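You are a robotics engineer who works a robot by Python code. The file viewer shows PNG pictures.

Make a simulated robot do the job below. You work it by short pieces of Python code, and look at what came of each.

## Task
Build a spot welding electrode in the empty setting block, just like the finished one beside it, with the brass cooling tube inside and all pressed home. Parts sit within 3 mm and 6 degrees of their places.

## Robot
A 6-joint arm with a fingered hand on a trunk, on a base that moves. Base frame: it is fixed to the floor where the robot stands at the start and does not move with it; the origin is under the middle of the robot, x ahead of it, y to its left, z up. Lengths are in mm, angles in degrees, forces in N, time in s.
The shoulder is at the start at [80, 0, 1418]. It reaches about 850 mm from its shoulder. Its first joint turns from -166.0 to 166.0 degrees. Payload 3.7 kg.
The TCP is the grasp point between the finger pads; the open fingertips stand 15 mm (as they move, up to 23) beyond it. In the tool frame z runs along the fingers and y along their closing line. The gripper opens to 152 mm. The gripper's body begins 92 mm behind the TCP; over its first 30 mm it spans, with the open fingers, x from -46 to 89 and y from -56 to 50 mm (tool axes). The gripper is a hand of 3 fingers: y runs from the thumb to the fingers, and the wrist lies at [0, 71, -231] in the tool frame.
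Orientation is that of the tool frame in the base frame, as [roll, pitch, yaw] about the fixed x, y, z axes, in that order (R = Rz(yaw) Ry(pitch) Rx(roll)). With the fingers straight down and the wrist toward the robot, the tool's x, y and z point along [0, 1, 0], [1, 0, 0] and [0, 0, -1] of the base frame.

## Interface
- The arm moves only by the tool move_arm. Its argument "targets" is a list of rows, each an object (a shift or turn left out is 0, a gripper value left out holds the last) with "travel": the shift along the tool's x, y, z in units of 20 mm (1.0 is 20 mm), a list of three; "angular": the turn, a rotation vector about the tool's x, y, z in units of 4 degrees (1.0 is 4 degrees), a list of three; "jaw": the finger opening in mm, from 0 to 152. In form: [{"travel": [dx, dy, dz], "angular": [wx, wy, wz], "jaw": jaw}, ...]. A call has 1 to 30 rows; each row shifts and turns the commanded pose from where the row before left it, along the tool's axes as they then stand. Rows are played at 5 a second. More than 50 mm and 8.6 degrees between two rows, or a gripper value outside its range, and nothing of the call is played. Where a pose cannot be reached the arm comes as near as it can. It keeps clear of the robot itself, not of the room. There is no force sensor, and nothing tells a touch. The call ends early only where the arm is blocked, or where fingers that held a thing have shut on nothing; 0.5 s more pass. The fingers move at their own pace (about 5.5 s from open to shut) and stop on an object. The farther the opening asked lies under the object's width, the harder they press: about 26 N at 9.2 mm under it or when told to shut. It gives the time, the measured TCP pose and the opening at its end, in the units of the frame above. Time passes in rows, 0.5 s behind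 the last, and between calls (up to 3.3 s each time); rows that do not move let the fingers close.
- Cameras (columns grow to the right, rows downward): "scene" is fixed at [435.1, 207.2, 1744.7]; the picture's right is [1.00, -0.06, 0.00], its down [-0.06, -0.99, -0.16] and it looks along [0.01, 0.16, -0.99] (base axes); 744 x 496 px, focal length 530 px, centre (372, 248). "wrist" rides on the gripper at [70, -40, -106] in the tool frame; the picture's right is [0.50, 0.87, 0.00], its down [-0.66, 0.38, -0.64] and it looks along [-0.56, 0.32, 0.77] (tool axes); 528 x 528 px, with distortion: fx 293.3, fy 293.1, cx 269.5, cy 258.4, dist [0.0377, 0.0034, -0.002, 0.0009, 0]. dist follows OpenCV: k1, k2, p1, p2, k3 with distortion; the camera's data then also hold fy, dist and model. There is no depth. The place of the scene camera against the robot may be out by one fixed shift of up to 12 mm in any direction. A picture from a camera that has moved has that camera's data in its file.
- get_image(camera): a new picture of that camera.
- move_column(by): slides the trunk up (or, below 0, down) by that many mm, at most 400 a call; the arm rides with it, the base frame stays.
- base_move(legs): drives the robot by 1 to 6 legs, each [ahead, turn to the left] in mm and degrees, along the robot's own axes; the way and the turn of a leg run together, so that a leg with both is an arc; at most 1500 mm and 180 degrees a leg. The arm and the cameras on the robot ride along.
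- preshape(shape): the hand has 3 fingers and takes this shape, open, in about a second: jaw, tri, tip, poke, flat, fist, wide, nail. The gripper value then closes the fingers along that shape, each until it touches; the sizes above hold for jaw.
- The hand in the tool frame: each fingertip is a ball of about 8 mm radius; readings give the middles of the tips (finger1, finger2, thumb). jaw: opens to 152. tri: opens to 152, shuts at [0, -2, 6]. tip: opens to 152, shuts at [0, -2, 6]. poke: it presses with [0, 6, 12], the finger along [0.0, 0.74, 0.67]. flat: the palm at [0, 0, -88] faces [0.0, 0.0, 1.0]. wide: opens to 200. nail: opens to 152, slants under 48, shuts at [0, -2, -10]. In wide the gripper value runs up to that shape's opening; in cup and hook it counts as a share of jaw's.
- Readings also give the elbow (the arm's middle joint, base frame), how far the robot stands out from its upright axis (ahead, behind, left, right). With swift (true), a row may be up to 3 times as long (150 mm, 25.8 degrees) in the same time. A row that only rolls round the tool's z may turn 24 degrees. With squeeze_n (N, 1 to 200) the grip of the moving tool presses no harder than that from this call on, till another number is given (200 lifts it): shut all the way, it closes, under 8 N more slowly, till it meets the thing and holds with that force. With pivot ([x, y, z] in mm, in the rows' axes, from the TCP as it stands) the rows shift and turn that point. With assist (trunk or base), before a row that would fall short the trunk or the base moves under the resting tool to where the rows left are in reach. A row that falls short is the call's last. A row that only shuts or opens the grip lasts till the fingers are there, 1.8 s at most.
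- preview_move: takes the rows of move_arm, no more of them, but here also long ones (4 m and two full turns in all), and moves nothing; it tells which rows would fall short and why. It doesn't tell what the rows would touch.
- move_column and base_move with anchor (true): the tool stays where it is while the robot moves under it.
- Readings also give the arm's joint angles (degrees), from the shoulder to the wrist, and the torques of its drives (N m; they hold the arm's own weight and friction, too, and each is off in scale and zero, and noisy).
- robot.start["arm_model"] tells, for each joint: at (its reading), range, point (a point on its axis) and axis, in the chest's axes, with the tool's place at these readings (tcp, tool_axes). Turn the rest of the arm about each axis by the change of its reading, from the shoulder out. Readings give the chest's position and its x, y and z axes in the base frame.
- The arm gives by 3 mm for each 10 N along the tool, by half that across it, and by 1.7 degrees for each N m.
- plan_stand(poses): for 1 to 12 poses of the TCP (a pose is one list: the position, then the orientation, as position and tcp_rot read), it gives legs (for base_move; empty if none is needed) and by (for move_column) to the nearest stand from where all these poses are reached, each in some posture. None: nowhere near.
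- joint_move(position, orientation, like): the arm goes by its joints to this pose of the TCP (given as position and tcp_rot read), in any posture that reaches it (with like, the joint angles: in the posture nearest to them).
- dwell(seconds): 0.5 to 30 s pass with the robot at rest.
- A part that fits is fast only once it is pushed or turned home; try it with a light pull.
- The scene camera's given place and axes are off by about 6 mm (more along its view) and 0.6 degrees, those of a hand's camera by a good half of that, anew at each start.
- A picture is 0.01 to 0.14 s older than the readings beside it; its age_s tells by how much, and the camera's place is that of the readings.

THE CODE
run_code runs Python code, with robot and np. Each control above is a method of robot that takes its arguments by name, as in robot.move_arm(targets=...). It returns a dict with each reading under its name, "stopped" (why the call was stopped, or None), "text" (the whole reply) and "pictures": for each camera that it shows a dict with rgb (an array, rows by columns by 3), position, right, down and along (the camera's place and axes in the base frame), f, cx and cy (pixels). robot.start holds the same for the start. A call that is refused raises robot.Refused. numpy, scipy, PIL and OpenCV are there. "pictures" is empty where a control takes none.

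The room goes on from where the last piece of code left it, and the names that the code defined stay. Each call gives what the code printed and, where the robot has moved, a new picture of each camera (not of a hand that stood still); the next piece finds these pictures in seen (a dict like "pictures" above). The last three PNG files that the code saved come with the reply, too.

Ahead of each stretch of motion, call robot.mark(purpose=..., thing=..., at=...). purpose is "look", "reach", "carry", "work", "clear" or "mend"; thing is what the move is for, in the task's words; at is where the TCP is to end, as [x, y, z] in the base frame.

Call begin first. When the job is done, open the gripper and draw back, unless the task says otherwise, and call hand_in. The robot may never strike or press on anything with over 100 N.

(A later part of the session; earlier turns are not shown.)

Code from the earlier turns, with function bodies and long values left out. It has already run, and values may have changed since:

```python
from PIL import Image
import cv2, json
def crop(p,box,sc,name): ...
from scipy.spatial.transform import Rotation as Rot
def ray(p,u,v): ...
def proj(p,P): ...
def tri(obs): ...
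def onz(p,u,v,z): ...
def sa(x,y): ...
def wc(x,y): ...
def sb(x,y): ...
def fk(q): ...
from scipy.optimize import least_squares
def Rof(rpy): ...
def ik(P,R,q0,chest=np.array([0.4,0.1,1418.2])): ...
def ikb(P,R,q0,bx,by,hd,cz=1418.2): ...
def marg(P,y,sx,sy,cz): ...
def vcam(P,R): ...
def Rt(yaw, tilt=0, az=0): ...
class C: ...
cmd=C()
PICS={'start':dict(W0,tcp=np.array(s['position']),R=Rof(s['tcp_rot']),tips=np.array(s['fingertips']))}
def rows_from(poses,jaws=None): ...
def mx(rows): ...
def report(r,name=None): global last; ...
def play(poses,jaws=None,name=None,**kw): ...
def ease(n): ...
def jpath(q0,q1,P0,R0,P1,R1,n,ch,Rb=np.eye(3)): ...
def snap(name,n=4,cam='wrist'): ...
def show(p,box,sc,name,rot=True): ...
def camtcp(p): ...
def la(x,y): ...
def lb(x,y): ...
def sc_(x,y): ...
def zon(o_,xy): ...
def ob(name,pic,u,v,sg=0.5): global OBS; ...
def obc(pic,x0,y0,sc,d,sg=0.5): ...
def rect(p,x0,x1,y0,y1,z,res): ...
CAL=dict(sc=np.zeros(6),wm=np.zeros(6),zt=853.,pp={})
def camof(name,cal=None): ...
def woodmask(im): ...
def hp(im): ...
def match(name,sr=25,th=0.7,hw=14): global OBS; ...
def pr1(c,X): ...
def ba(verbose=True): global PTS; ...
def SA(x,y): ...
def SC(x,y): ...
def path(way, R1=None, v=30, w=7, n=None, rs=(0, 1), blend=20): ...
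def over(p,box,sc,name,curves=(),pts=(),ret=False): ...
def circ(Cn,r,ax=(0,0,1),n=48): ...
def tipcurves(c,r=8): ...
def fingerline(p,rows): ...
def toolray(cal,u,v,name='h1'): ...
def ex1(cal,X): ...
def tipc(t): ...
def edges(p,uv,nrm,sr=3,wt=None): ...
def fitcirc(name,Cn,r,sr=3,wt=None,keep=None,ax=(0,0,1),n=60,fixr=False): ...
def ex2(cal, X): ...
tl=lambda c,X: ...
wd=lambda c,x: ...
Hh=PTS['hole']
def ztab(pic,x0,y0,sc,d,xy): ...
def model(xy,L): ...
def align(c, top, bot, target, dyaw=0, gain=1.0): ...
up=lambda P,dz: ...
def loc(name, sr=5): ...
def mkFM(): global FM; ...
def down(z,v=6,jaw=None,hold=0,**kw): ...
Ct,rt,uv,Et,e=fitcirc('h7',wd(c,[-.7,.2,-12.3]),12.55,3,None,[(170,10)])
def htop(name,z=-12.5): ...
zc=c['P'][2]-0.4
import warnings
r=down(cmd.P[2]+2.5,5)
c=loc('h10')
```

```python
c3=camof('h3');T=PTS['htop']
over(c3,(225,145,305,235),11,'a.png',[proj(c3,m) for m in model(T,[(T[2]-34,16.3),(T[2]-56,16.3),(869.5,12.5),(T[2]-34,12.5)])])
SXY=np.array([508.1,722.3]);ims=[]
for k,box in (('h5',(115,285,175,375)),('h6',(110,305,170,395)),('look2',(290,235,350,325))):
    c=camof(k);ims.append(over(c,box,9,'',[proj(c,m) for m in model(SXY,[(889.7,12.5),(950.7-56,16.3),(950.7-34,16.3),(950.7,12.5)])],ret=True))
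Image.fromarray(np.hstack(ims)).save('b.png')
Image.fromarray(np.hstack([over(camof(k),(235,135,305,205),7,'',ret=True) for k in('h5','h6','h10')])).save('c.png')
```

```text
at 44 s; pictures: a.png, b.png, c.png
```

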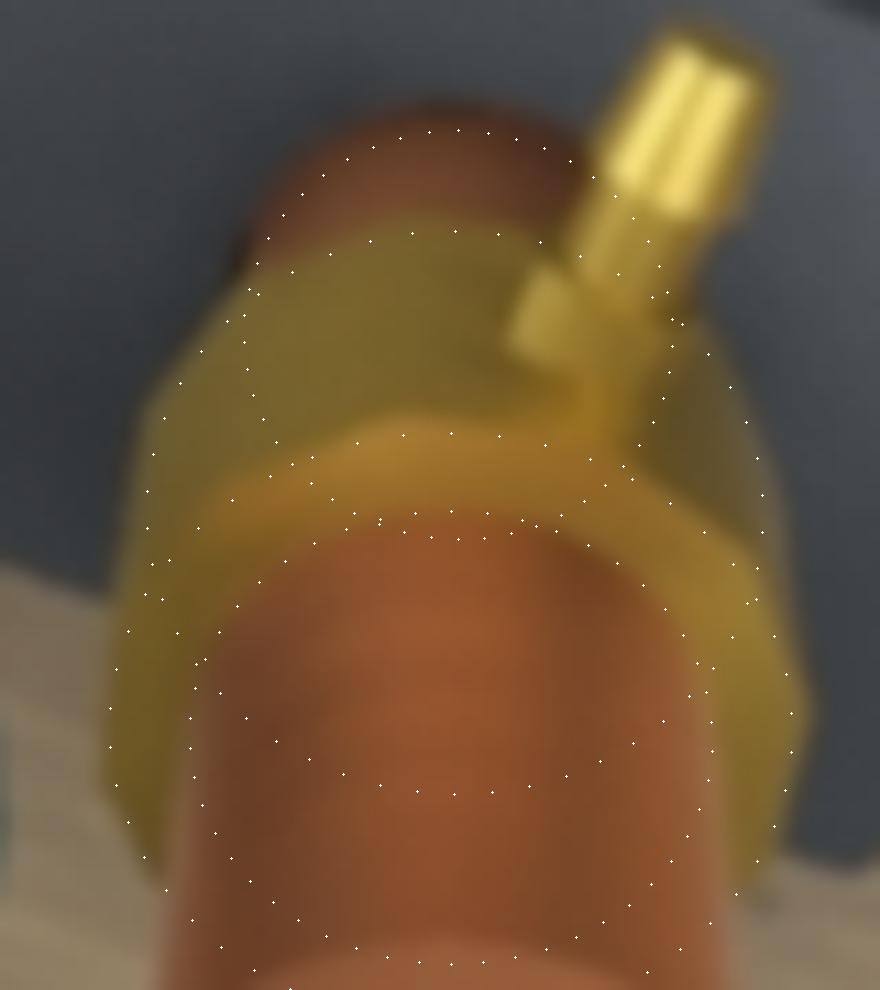

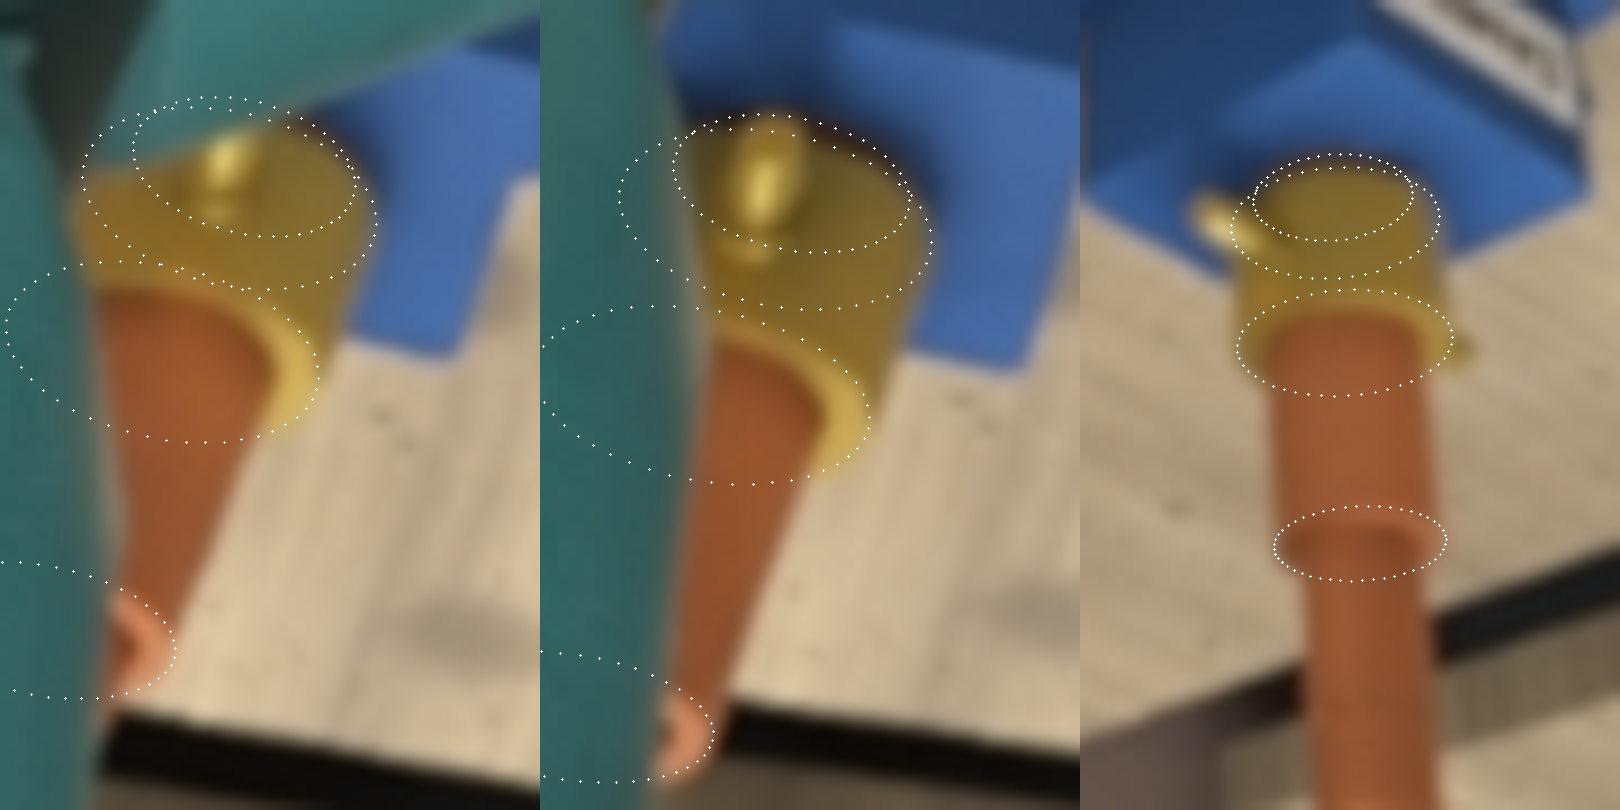

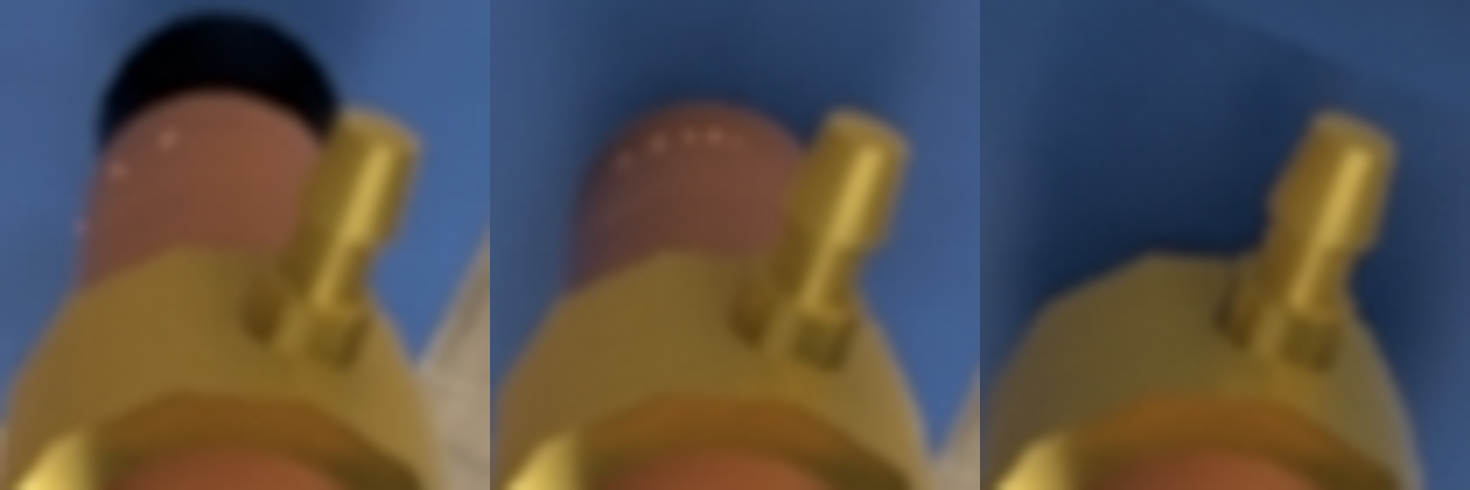

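```python
def sq(xy,z,h,yaw=13.4,n=14):
    Rz=Rot.from_euler('z',yaw,degrees=True).as_matrix();cn=np.array([[-h,-h,0],[h,-h,0],[h,h,0],[-h,h,0],[-h,-h,0]])@Rz.T+[xy[0],xy[1],z]
    return np.vstack([np.linspace(cn[i],cn[i+1],n,endpoint=False) for i in range(4)])
ims=[]
for k,box,xy in (('h6',(100,270,200,400),SXY),('look2',(270,200,370,330),SXY),('look2',(180,55,280,185),Hh)):
    c=camof(k);ims.append(over(c,box,6,'',[proj(c,m) for m in model(xy,[(889.7,12.7),(952.7-56,17),(952.7-34,17),(952.7,12.5)])[:4 if xy is SXY else 1]+[sq(xy,889.7,29.5),sq(xy,843.5,37)]],ret=True))
Image.fromarray(np.hstack(ims)).save('a.png')
cs=camof('scene')
Image.fromarray(np.hstack([over(cs,box,10,'',[proj(cs,m) for m in model(xy,[(889.7,12.7),(952.7-56,17),(952.7-34,17),(952.7,12.5)])[:4 if xy is SXY else 1]+[sq(xy,889.7,29.5)]],ret=True) for box,xy in(((355,0,420,80),SXY),((355,110,420,190),Hh))])).save('b.png')
```

```text
at 44 s; pictures: a.png, b.png
```

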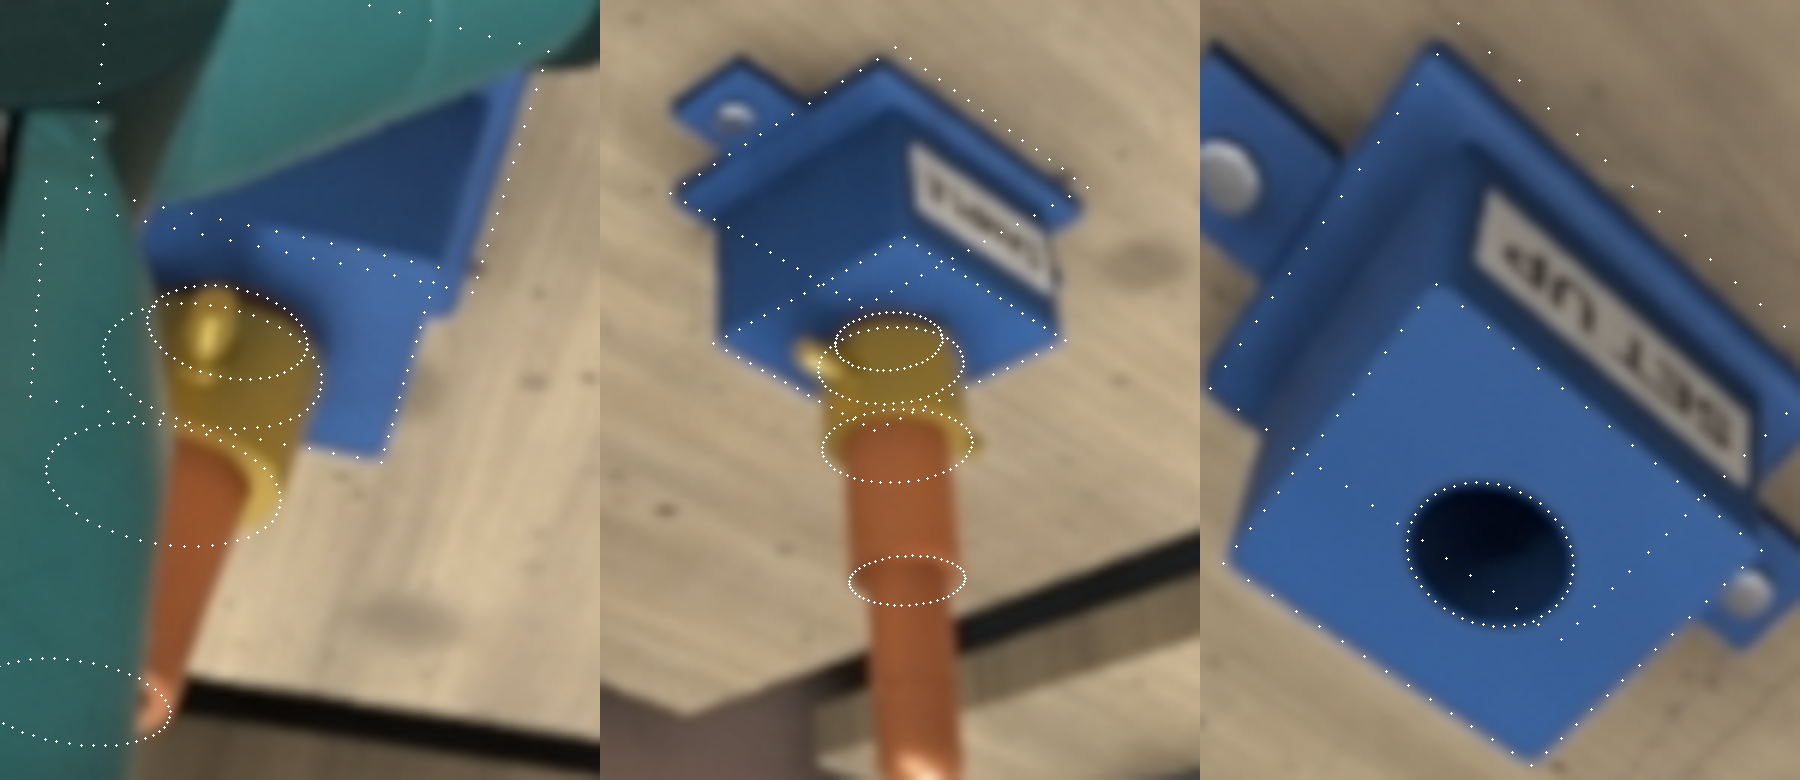

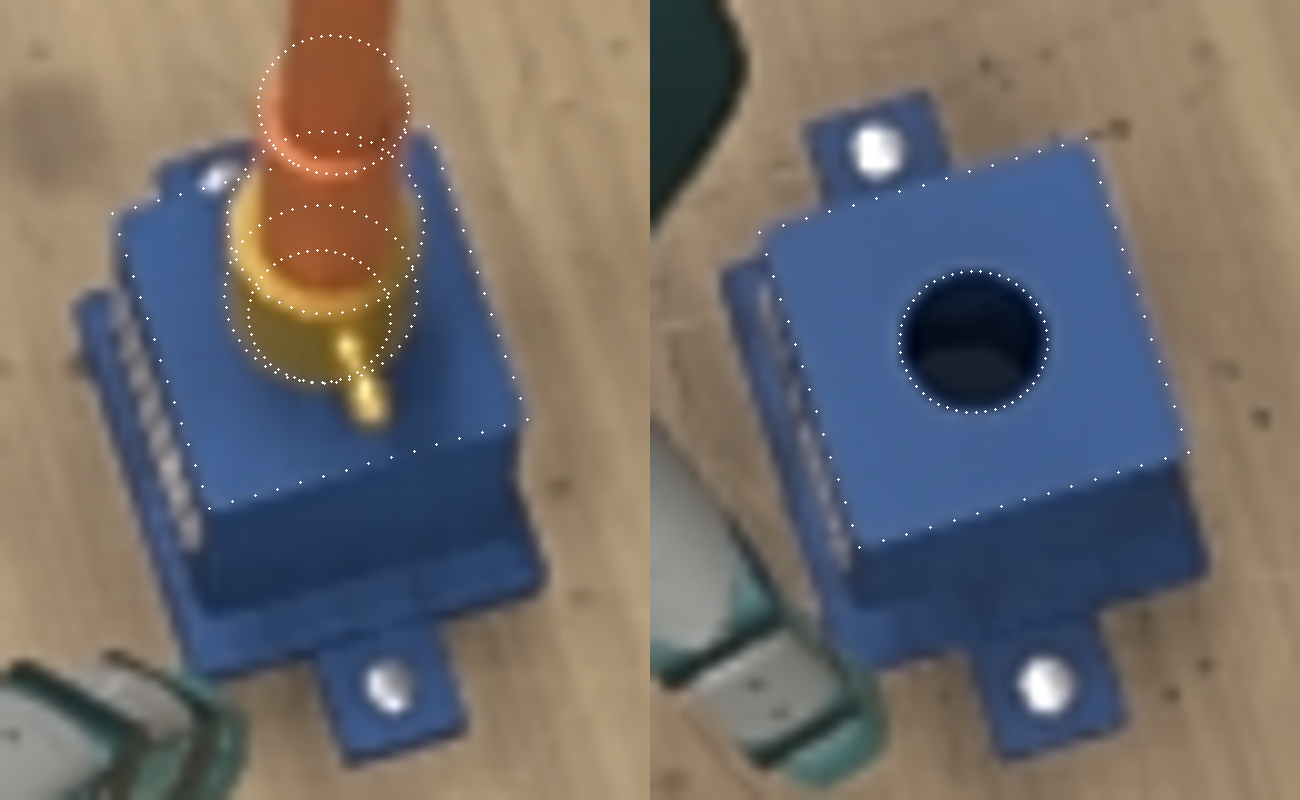

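```python
def rel(a,b,apply=False):
    # pose of picture b from picture a by the bench grain seen in both
    ca=camof(a);z=CAL['zt'];e0=CAL['pp'].get(b,np.zeros(6)).copy()
    ia=PICS[a]['rgb'];ma=cv2.erode(woodmask(ia).astype(np.uint8),np.ones((25,25)));ma[:13]=0;ma[-13:]=0;ma[:,:13]=0;ma[:,-13:]=0
    mb=cv2.erode(woodmask(PICS[b]['rgb']).astype(np.uint8),np.ones((25,25)));mb[:13]=0;mb[-13:]=0;mb[:,:13]=0;mb[:,-13:]=0
    fe=cv2.goodFeaturesToTrack(hp(ia),200,0.005,10,mask=ma,blockSize=7)[:,0]
    X=np.array([onz(ca,*f,z) for f in fe]);k=(np.linalg.norm(X-ca['position'],axis=1)<450)&(X[:,0]>450-(X[:,1]-89)*.24)&(X[:,1]<830);X=X[k]
    A,B=hp(ia),hp(PICS[b]['rgb']);g=np.arange(-11,12)*.8;g2=np.arange(-16,17)*.8
    def patch(I,c,x,g):
        GX,GY=np.meshgrid(g,g);uv=proj(c,np.c_[x[0]+GX.ravel(),x[1]+GY.ravel(),np.full(GX.size,z)]).astype(np.float32)
        return cv2.remap(I,uv[:,0].reshape(GX.shape),uv[:,1].reshape(GX.shape),cv2.INTER_CUBIC)
    for it in range(2):
        cb=camof(b);F=[];U=[]
        for x in X:
            u,v=proj(cb,x)[0]
            if not(0<u<527 and 0<v<527 and mb[int(v),int(u)]): continue
            c=cv2.matchTemplate(patch(B,cb,x,g2),patch(A,ca,x,g),cv2.TM_CCOEFF_NORMED);j,k=np.unravel_index(c.argmax(),c.shape)
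            if c.max()<.75 or min(j,k)==0 or max(j,k)==10: continue
            Hs=np.array([[c[j,k-1]-2*c[j,k]+c[j,k+1],(c[j+1,k+1]+c[j-1,k-1]-c[j+1,k-1]-c[j-1,k+1])/4],[0,c[j-1,k]-2*c[j,k]+c[j+1,k]]]);Hs[1,0]=Hs[0,1]
            d=-np.linalg.solve(Hs,[(c[j,k+1]-c[j,k-1])/2,(c[j+1,k]-c[j-1,k])/2])
            if np.abs(d).max()>1: continue
            F.append(x);U.append(proj(cb,x+[.8*(k-5+d[0]),.8*(j-5+d[1]),0])[0])
        p=PICS[b]
        def f(e):
            CAL['pp'][b]=e;c=camof(b)
            return np.r_[e/[1.2,1.2,1.2,.1,.1,.1],np.degrees(Rot.from_matrix(c['Rtool']@p['R'].T).as_rotvec())/.1,((proj(c,F)-U)/.15).ravel()]
        rr=least_squares(f,CAL['pp'].get(b,np.zeros(6)),loss='soft_l1',f_scale=1.5);CAL['pp'][b]=rr.x
    cb=camof(b);print(a,'->',b,len(F),'res',(np.median(np.abs(rr.fun))*.15).round(2),'dP',cb['P']-ca['P'],'dcmd',p['cP']-PICS[a]['cP'],'P-cmd',cb['P']-p['cP'],'rot',np.degrees(Rot.from_matrix(cb['Rtool']@p['cR'].T).as_rotvec()))
    if not apply: CAL['pp'][b]=e0
    return cb
rel('h5','h6',True);htop('h6')
rel('h6','h10',True);htop('h10')
for k in('h9','h8','h7'): rel('h10',k,True);htop(k)
```

```text
h5 -> h6 99 res 0.05 dP [  0.21   0.   -23.97] dcmd [  0.29  -0.   -24.31] P-cmd [0.18 0.2  0.65] rot [-0.19  0.05  0.08]
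  top uv [266.61 267.84] r 12.49 z on axis [494.71 513.38 986.74]
h6 -> h10 83 res 0.05 dP [  0.05  -0.2  -32.39] dcmd [  0.     0.   -31.53] P-cmd [ 0.23 -0.   -0.21] rot [-0.19  0.05  0.1 ]
  top uv [266.56 267.68] r 12.49 z on axis [494.66 513.34 954.04]
h10 -> h9 105 res 0.04 dP [-0.62 -0.48 -2.91] dcmd [ 0.   0.  -2.5] P-cmd [-0.39 -0.48 -0.62] rot [-0.18  0.11  0.11]
  top uv [266.45 267.81] r 12.5 z on axis [494.07 512.93 951.15]
h10 -> h8 106 res 0.05 dP [ 0.3   0.68 -4.91] dcmd [  0.     0.   -14.16] P-cmd [0.53 0.68 9.04] rot [ 0.07 -0.51  0.09]
  top uv [266.06 269.82] r 12.66 z on axis [495.24 513.74 950.89]
h10 -> h7 107 res 0.04 dP [-0.03  0.26 -4.26] dcmd [ 0.    0.   -9.16] P-cmd [0.2  0.26 4.7 ] rot [-0.05 -0.23  0.08]
  top uv [266.11 268.8 ] r 12.57 z on axis [494.86 513.48 950.73]
at 44 s; pictures: none, as the robot has not moved
```

```python
x,y=cmd.P[:2]
robot.mark(purpose="work",thing="lift the electrode holder clear and press it home again",at=[float(x),float(y),938])
r=down(981,12)
r=down(968,4)
if r['position'][2]-cmd.P[2]<3.5 and r['joint torques'][1]>14:
    r=down(922,6,hold=2)
w=snap('h11');c=rel('h10','h11',True);htop('h11')
```

```text
t 45.5 stopped None pos [495.2 513.  981.5] rot [179.5, -0.4, -85.2] meas-cmd [0.5  0.44 0.5 ] [-0.23  0.17  0.2 ] w 20.4
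   q [49.2, 27.5, 0.0, 87.3, -17.1, -78.7, -155.8] tau [1.43, 18.36, 3.22, 6.97, -0.65, 1.02, -0.36] chest [35.0, 202.3, 1422.6] tips [[15.4, 9.1, 5.7], [-13.6, 8.3, 6.1], [-0.2, -18.0, 4.8]]
t 47.0 stopped None pos [494.5 512.6 974.9] rot [-180.0, -0.3, -85.3] meas-cmd [-0.2   0.04  6.9 ] [-0.09 -0.32  0.1 ] w 20.7
   q [49.1, 27.1, 0.0, 86.3, -17.3, -77.2, -155.3] tau [2.15, 10.8, 2.77, 3.41, -0.6, 0.08, -0.44] chest [33.6, 201.0, 1422.3] tips [[14.5, 8.6, 4.5], [-13.6, 8.3, 6.1], [-0.2, -18.0, 4.8]]
h10 -> h11 97 res 0.05 dP [ 0.27  0.5  33.  ] dcmd [ 0.    0.   25.84] P-cmd [0.5  0.5  6.95] rot [-0.07 -0.37  0.12]
  top uv [265.32 269.7 ] r 12.62 z on axis [495.42 513.87 988.59]
at 47 s; pictures: scene, wrist
```

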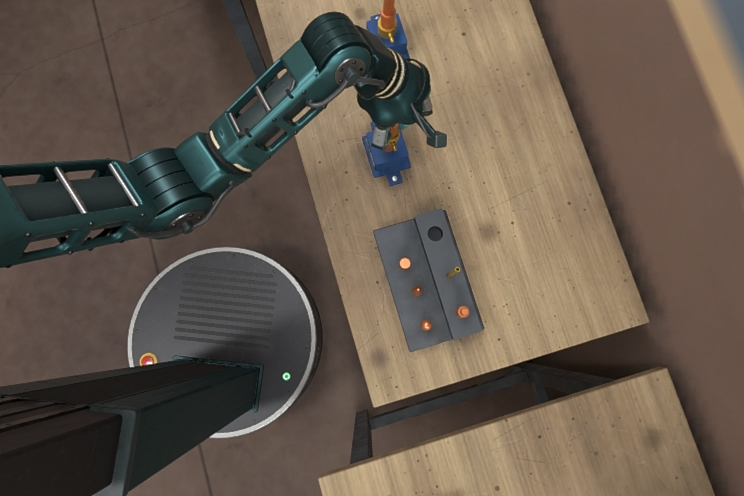

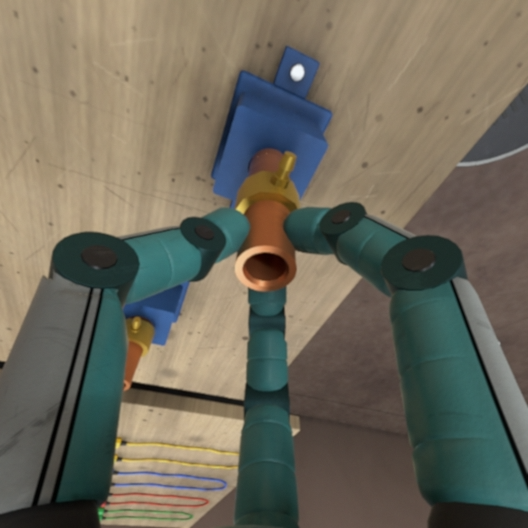

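```python
Image.fromarray(np.hstack([over(camof(k),(235,135,305,205),10,'',[proj(camof(k),circ(Hh,12.6))],ret=True) for k in('h6','h11')])).save('a.png')
S=snap('scene11',6,'scene')
over(camof('scene11'),(370,125,405,160),24,'b.png',[proj(cs,circ(Hh,12.6))])
for k in('h6','h11'):
    print(k,fitcirc(k,Hh,12.5,2.5,(-1,0,.5),[(70,175)],n=120,fixr=True)[:2])
print(fitcirc('scene11',Hh,12.5,2,(-1,0,.5),[(200,290)],n=120,fixr=True)[:2],Hh)
```

```text
h6 (array([494.88, 512.61, 889.72]), np.float64(12.5))
h11 (array([494.72, 511.66, 889.72]), np.float64(12.5))
(array([495.48, 511.82, 889.72]), np.float64(12.5)) [494.94 513.54 889.72]
at 47 s; pictures: a.png, b.png
```

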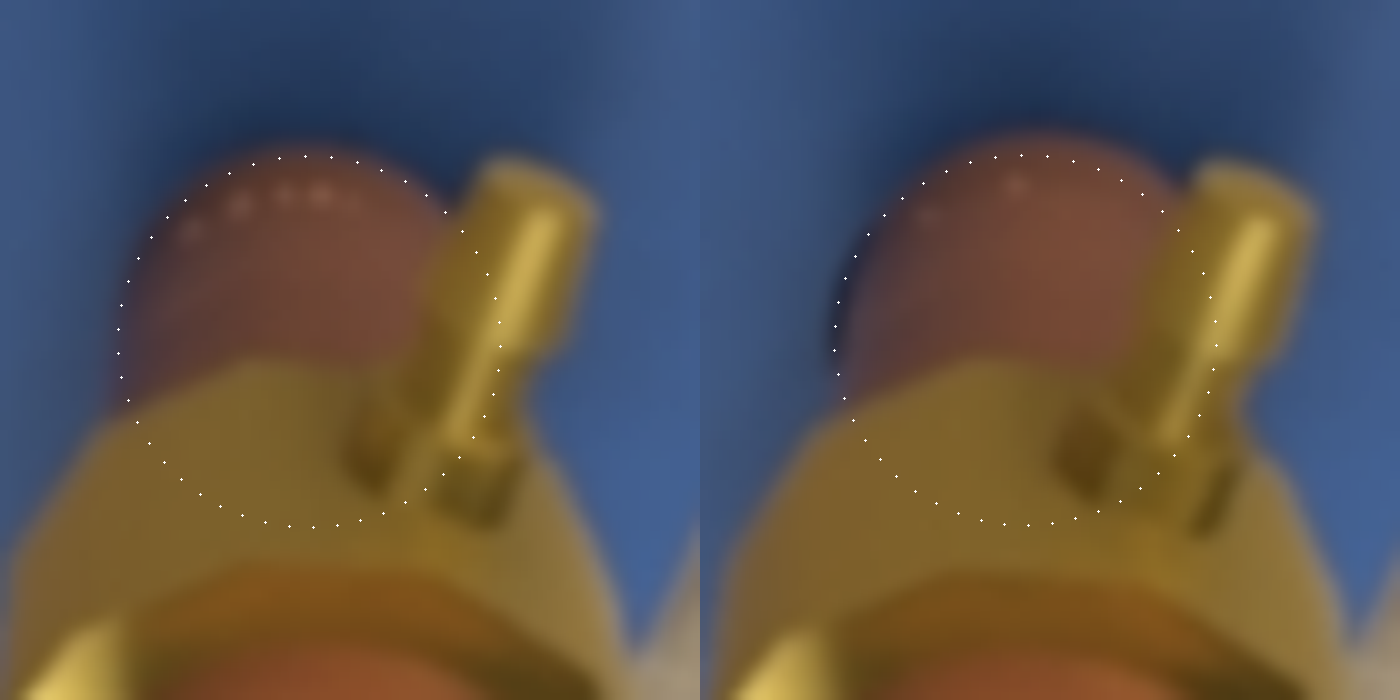

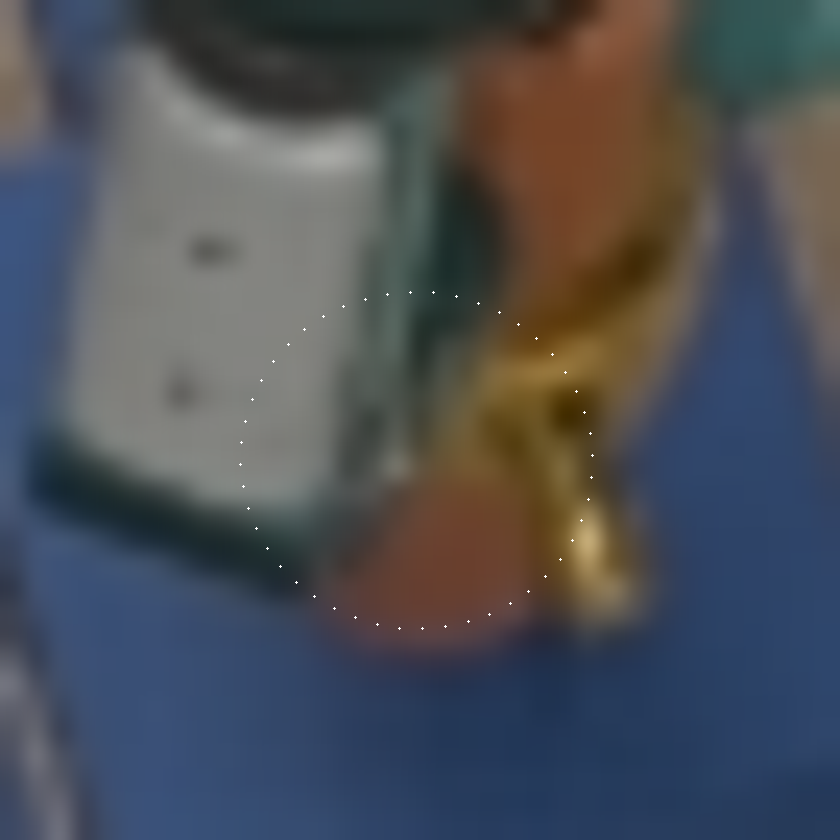

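```python
robot.mark(purpose="mend",thing="electrode holder caught on the bore's rim: centre it again",at=[float(x),float(y+.5),977])
r=play(path([[x+0.2,y+0.5,977.2]],v=5))
w=snap('h12');c=rel('h6','h12',True);htop('h12')
Image.fromarray(np.hstack([over(camof(k),(235,135,305,205),10,'',[proj(camof(k),circ(Hh,12.6))],ret=True) for k in('h6','h12')])).save('a.png')
for k in('h6','h12'):
    print(k,fitcirc(k,Hh,12.5,2.5,(-1,0,.5),[(70,175)],n=120,fixr=True)[:2])
def shift(a,b,box,sr=5):
    A=PICS[a]['rgb'].astype(np.float32);B=PICS[b]['rgb'].astype(np.float32);x0,y0,x1,y1=box
    c=cv2.matchTemplate(B[y0-sr:y1+sr,x0-sr:x1+sr],A[y0:y1,x0:x1],cv2.TM_CCOEFF_NORMED);j,k=np.unravel_index(c[1:-1,1:-1].argmax(),(2*sr-1,)*2);j+=1;k+=1
    return np.array([k-sr+.5*(c[j,k-1]-c[j,k+1])/(c[j,k-1]-2*c[j,k]+c[j,k+1]),j-sr+.5*(c[j-1,k]-c[j+1,k])/(c[j-1,k]-2*c[j,k]+c[j+1,k]),c.max()])
for k in('h5','h10','h11','h12'): print(k,'collar',shift('h6',k,(238,172,278,202)),'nip',shift('h6',k,(274,150,298,180)),'top',shift('h6',k,(240,243,295,288)))
```

```text
t 48.1 stopped None pos [494.5 513.6 978.4] rot [179.6, -0.4, -85.3] meas-cmd [-0.4   0.54  1.2 ] [-0.22  0.07  0.1 ] w 20.7
   q [49.1, 27.2, 0.0, 86.8, -17.2, -78.2, -155.5] tau [1.6, 18.08, 3.02, 8.44, -0.64, 1.06, -0.38] chest [35.4, 199.8, 1421.4] tips [[15.5, 8.9, 6.5], [-13.6, 8.3, 6.1], [-0.2, -18.0, 4.8]]
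h6 -> h12 111 res 0.03 dP [-0.04 -0.33  2.19] dcmd [0.2  0.5  3.51] P-cmd [-0.06 -0.63 -0.67] rot [-0.28  0.08  0.08]
  top uv [265.98 267.89] r 12.51 z on axis [494.75 513.41 988.69]
h6 (array([494.88, 512.61, 889.72]), np.float64(12.5))
h12 (array([494.52, 512.32, 889.72]), np.float64(12.5))
h5 collar [-0.13 -0.41  0.96] nip [ 0.26 -0.22  0.93] top [0.01 0.16 1.  ]
h10 collar [-0.61  1.23  0.88] nip [-0.03  0.05  0.85] top [-0.22 -0.38  0.99]
h11 collar [1.24 0.45 0.97] nip [ 1.87 -0.09  0.98] top [-1.39  2.02  0.98]
h12 collar [-0.01 -0.2   0.98] nip [ 0.25 -0.27  0.99] top [-0.64  0.22  0.99]
at 48 s; pictures: scene, wrist, a.png
```

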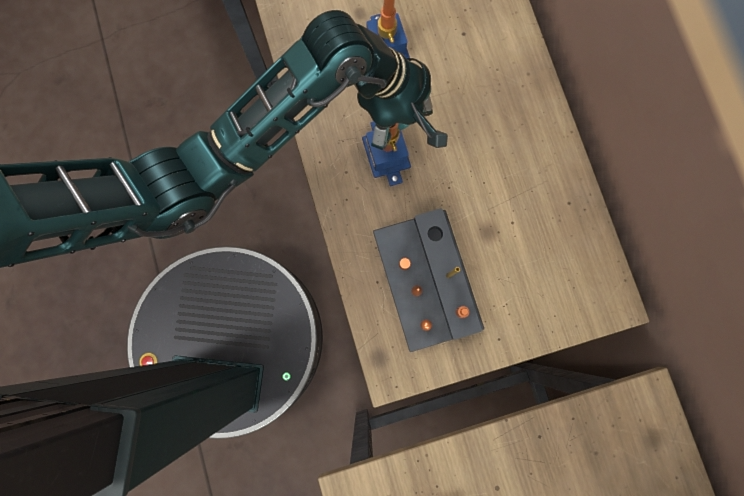

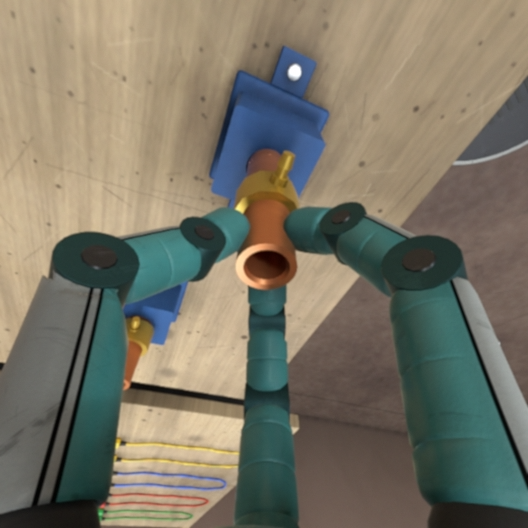

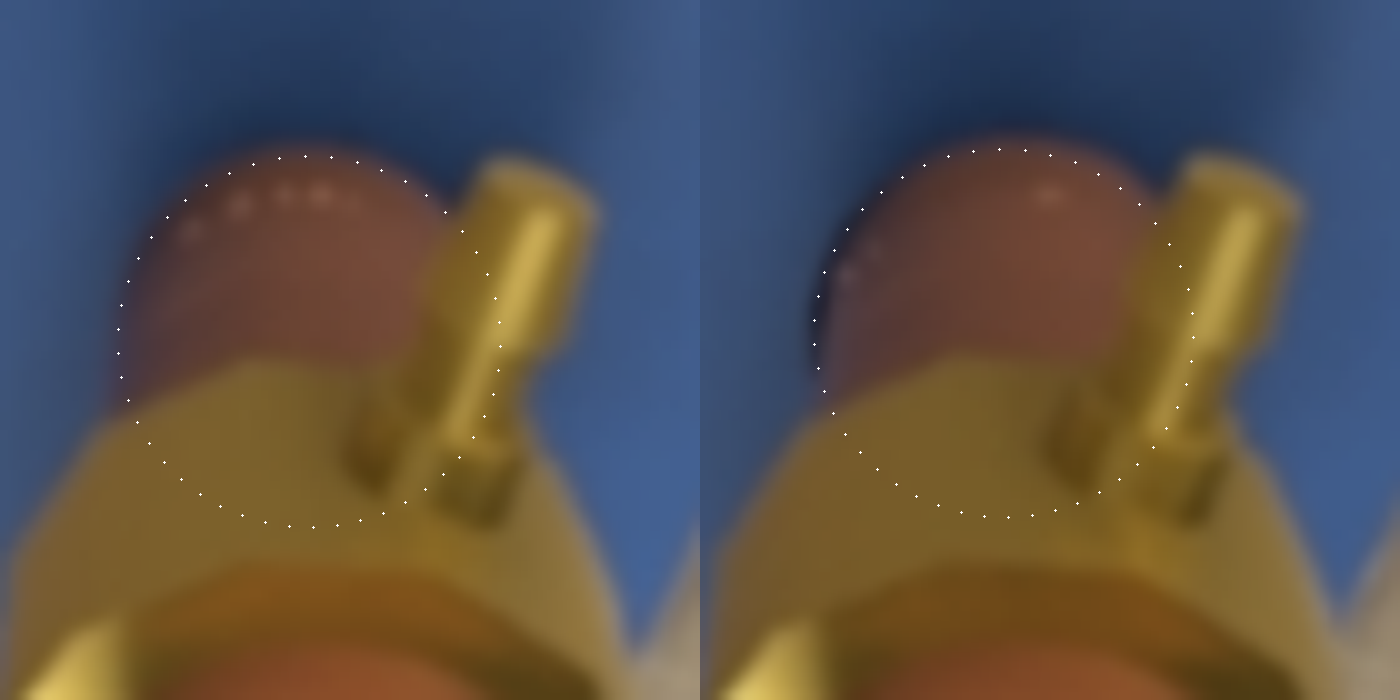

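```python
x,y=x+0.4,y+1.3
r=play([(np.array([x,y,z]),cmd.R) for z in(978,977,975.5,974,972.5)])
w=snap('h13');c=rel('h6','h13',True);htop('h13')
Image.fromarray(np.hstack([over(camof(k),(235,135,305,205),10,'',[proj(camof(k),circ(Hh,12.6))],ret=True) for k in('h6','h13')])).save('a.png')
print(fitcirc('h13',Hh,12.5,2.5,(-1,0,.5),[(70,175)],n=120,fixr=True)[:2])
```

```text
t 49.6 stopped None pos [493.9 514.4 974.2] rot [179.6, -0.4, -85.3] meas-cmd [-1.2   0.54  1.7 ] [-0.22  0.07  0.1 ] w 20.7
   q [49.0, 27.1, 0.0, 86.0, -17.4, -77.3, -155.1] tau [1.6, 18.25, 3.46, 7.25, -0.67, 0.97, -0.32] chest [35.6, 199.8, 1421.5] tips [[15.5, 8.9, 6.5], [-13.6, 8.3, 6.1], [-0.2, -18.0, 4.8]]
h6 -> h13 110 res 0.03 dP [ 0.03  1.04 -1.9 ] dcmd [ 0.4   1.3  -1.19] P-cmd [-0.18 -0.06 -0.06] rot [-0.22  0.01  0.09]
  top uv [265.95 267.86] r 12.49 z on axis [495.44 513.88 985.8 ]
(array([494.92, 513.05, 889.72]), np.float64(12.5))
at 50 s; pictures: scene, wrist, a.png
```

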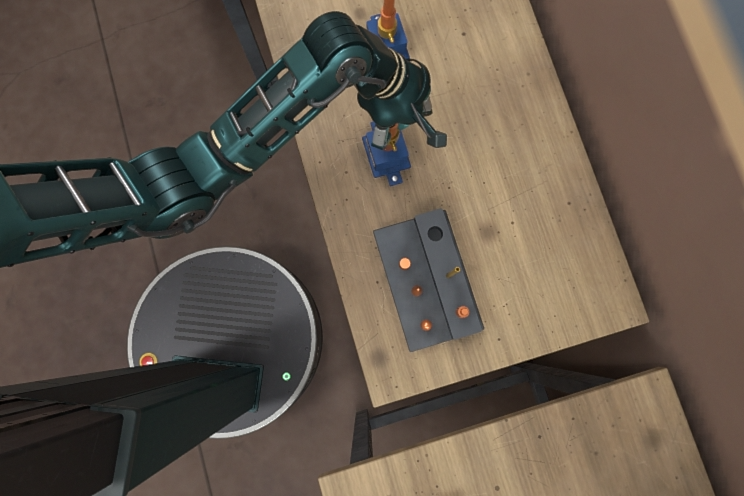

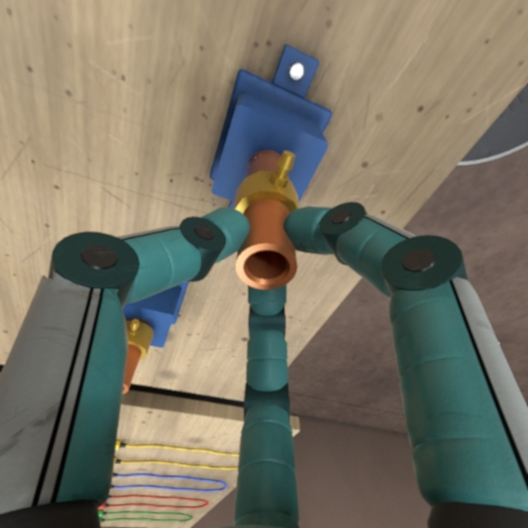

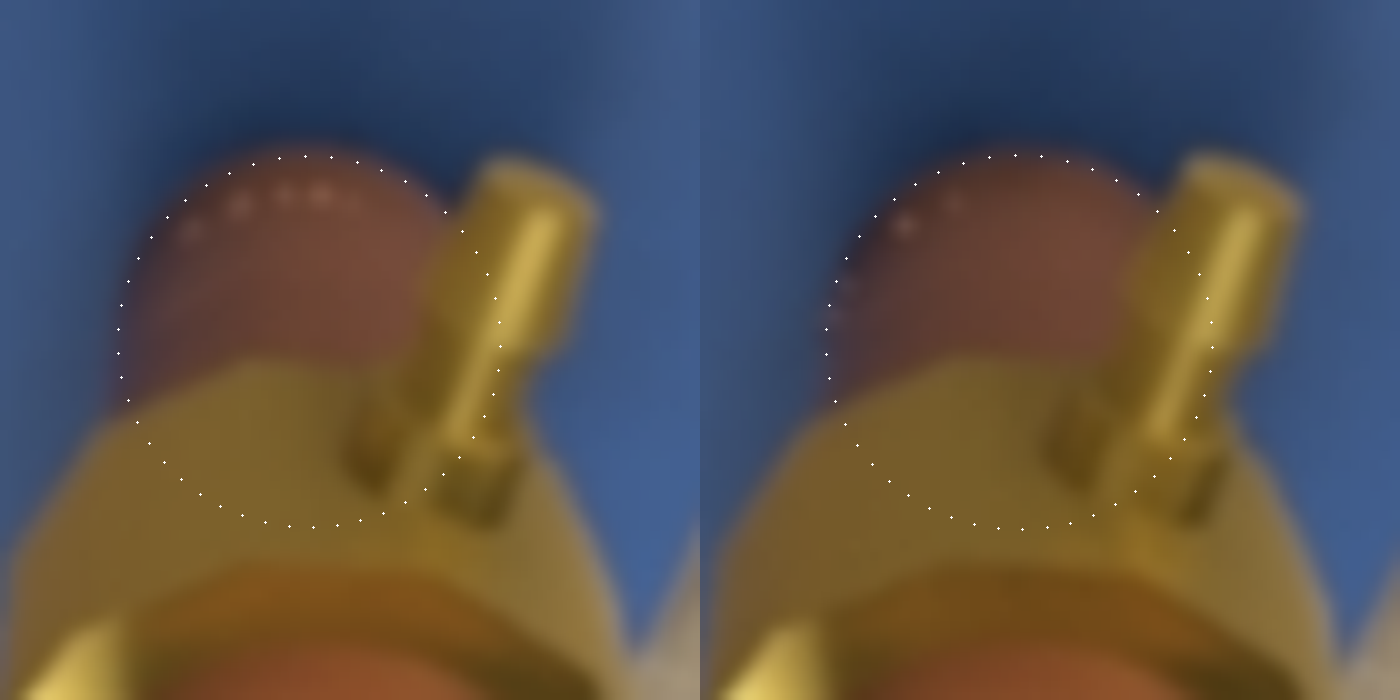

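```python
x,y=495.0,513.1
Rn=Rot.from_euler('x',0.45,degrees=True).as_matrix()@cmd.R
robot.mark(purpose="work",thing="press the electrode holder home in the setting block",at=[x,y,937])
r=play([(np.array([x,y,z]),Rn) for z in(969,962,954,946,940,935,930,925,921.5,921.5,921.5)])
w=snap('h14');c=rel('h10','h14',True);htop('h14')
```

```text
t 52.1 stopped None pos [496.3 513.7 935.7] rot [-179.6, 0.3, -85.4] meas-cmd [ 1.3  0.6 14.2] [ 0.09 -0.67 -0.  ] w 21.1
   q [49.3, 25.7, 0.0, 79.2, -17.8, -68.7, -152.4] tau [2.1, 6.17, 3.2, 0.22, -0.19, 0.5, -0.2] chest [31.4, 200.1, 1421.8] tips [[15.5, 8.9, 6.5], [-13.4, 8.3, 5.4], [-0.5, -16.6, 5.1]]
h10 -> h14 103 res 0.05 dP [ 0.91  0.73 -8.  ] dcmd [  0.3    0.54 -20.66] P-cmd [ 0.84  0.19 12.45] rot [ 0.14 -0.67  0.03]
  top uv [267.24 269.96] r 12.44 z on axis [495.2  513.71 947.46]
at 52 s; pictures: scene, wrist
```

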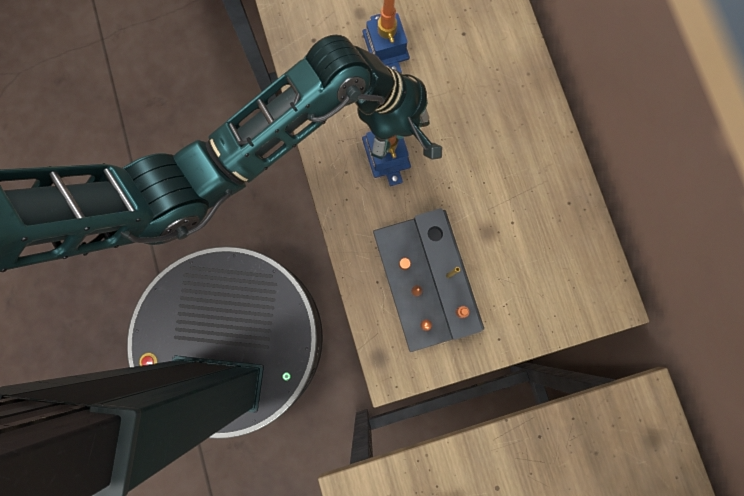

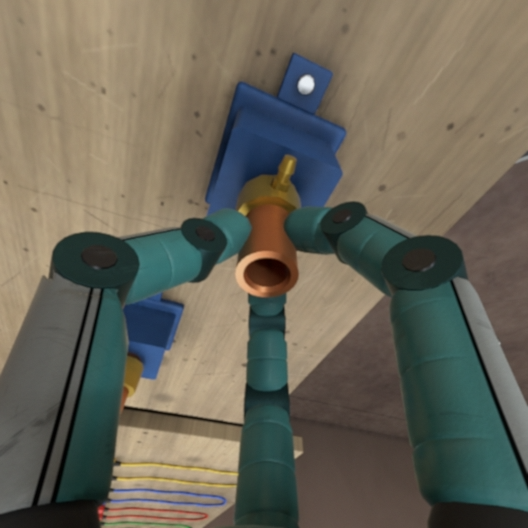

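```python
htop('h14',-16.5)
Image.fromarray(np.hstack([over(camof(k),(220,140,320,305),6,'',[proj(camof(k),circ([Hh[0],Hh[1],950.8],12.55))],ret=True) for k in('h8','h14')])).save('a.png')
```

```text
top uv [266.43 275.65] r 12.55 z on axis [495.44 513.87 950.82]
at 52 s; pictures: a.png
```

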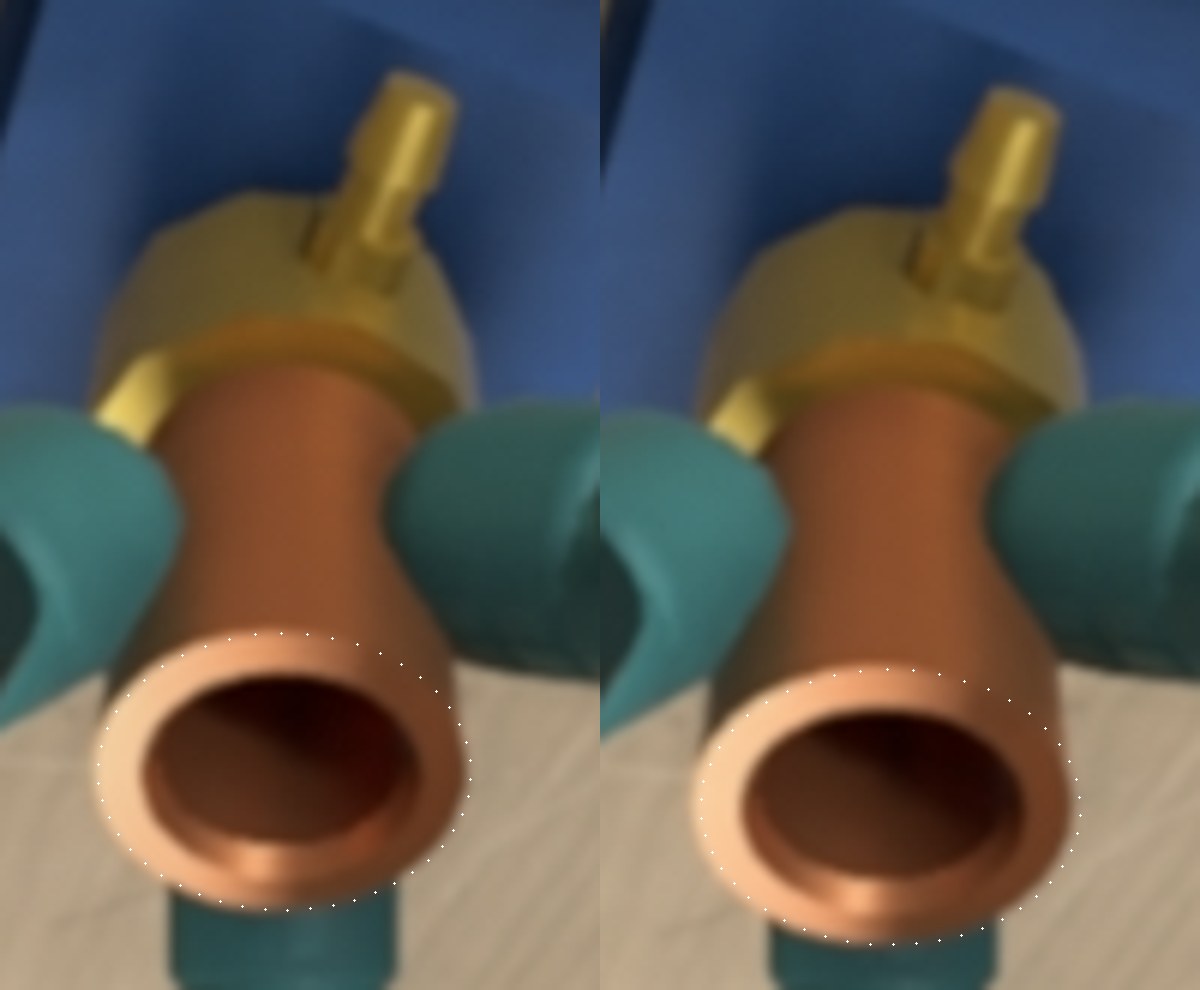

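```python
robot.mark(purpose="work",thing="light pull on the electrode holder",at=[x,y,938])
r=down(937.9,6)
w=snap('h15');c=rel('h10','h15',True);htop('h15',-15.5)
```

```text
t 53.3 stopped None pos [495.1 512.8 937. ] rot [179.7, 0.1, -85.3] meas-cmd [ 0.1 -0.3 -0.9] [-0.16  0.01  0.1 ] w 21.0
   q [49.4, 25.6, 0.0, 80.9, -17.3, -70.6, -153.3] tau [2.21, 18.27, 2.93, 7.5, -0.67, 0.93, -0.4] chest [35.0, 201.9, 1421.8] tips [[15.5, 8.9, 6.5], [-14.3, 7.1, 5.9], [-0.5, -16.6, 5.1]]
h10 -> h15 104 res 0.05 dP [ 0.03 -0.06 -5.14] dcmd [ 0.3   0.54 -4.26] P-cmd [-0.04 -0.61 -1.08] rot [-0.22  0.11  0.09]
  top uv [267.08 272.85] r 12.44 z on axis [494.46 513.2  951.85]
at 53 s; pictures: scene, wrist
```

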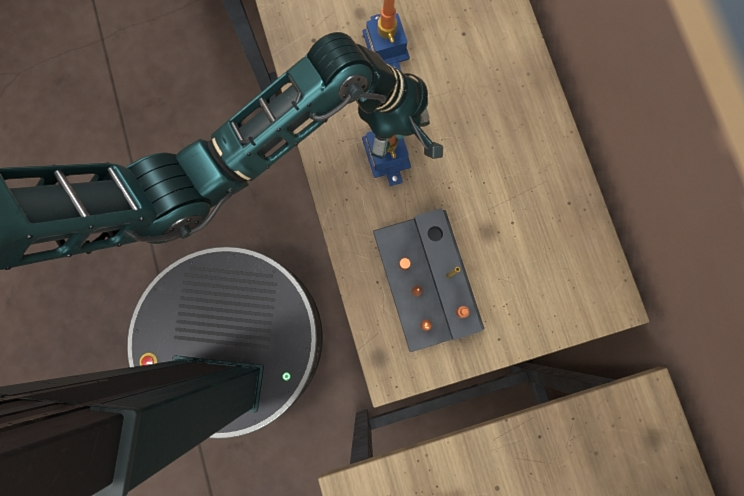

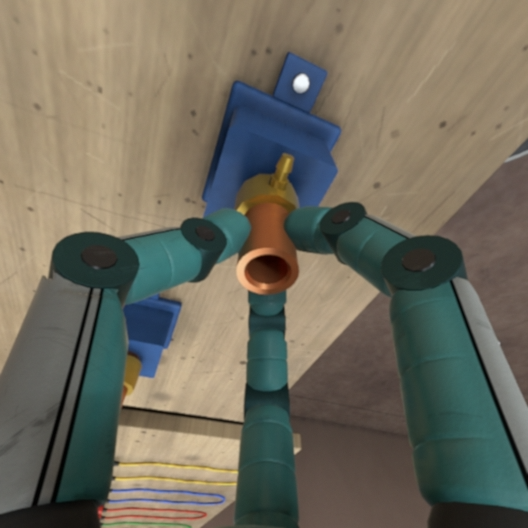

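```python
def nipmodel(xy,ztop,ang):
    d=np.array([np.cos(np.radians(ang)),np.sin(np.radians(ang)),0]);o=np.array([xy[0],xy[1],ztop-43.3])
    return [np.array([o+d*t for t in np.linspace(17,32.5,12)]),circ(o+d*32.5,2.5,d,16),np.array([o-d*t for t in np.linspace(17,32.5,12)]),circ(o-d*32.5,2.5,d,16)]
ims=[]
for k,box,xy,zt,an in (('h15',(255,140,315,200),[494.7,513.3],951.7,283.4),('h3',(255,140,315,200),PTS['htop'],948.2,193.4),('h6',(110,305,170,365),SXY,952.7,283.6),('look2',(290,240,350,300),SXY,952.7,283.6)):
    c=camof(k);ims.append(over(c,box,8,'',[proj(c,m) for m in nipmodel(xy,zt,an)],ret=True))
Image.fromarray(np.vstack([np.hstack(ims[:2]),np.hstack(ims[2:])])).save('a.png')
# tube
for k in('h1','h2','h3','h4'):
    a=fitcirc(k,PTS['tubetop'],2.3,2,(1,1,0));b=fitcirc(k,PTS['tubetop'],3.1,2,(0,0,1),[(140,300)]);print(k,a[0],a[1].round(2),b[0],b[1].round(2))
ims=[]
for k,box in(('h1',(100,80,190,170)),('h4',(90,100,180,190))):
    c=camof(k);ims.append(over(c,box,8,'',[proj(c,circ([*PTS['tubetop'][:2],z],3.1)) for z in(867.5,)],ret=True))
Image.fromarray(np.hstack(ims)).save('b.png')
```

```text
h1 [584.93 283.   957.15] 2.71 [584.77 283.13 957.15] 2.96
h2 [584.83 282.95 957.15] 2.83 [584.66 283.12 957.15] 3.07
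h3 [584.85 282.93 957.15] 2.84 [584.69 283.05 957.15] 3.04
h4 [585.16 282.83 957.15] 2.87 [585.22 282.83 957.15] 2.91
at 53 s; pictures: a.png, b.png
```

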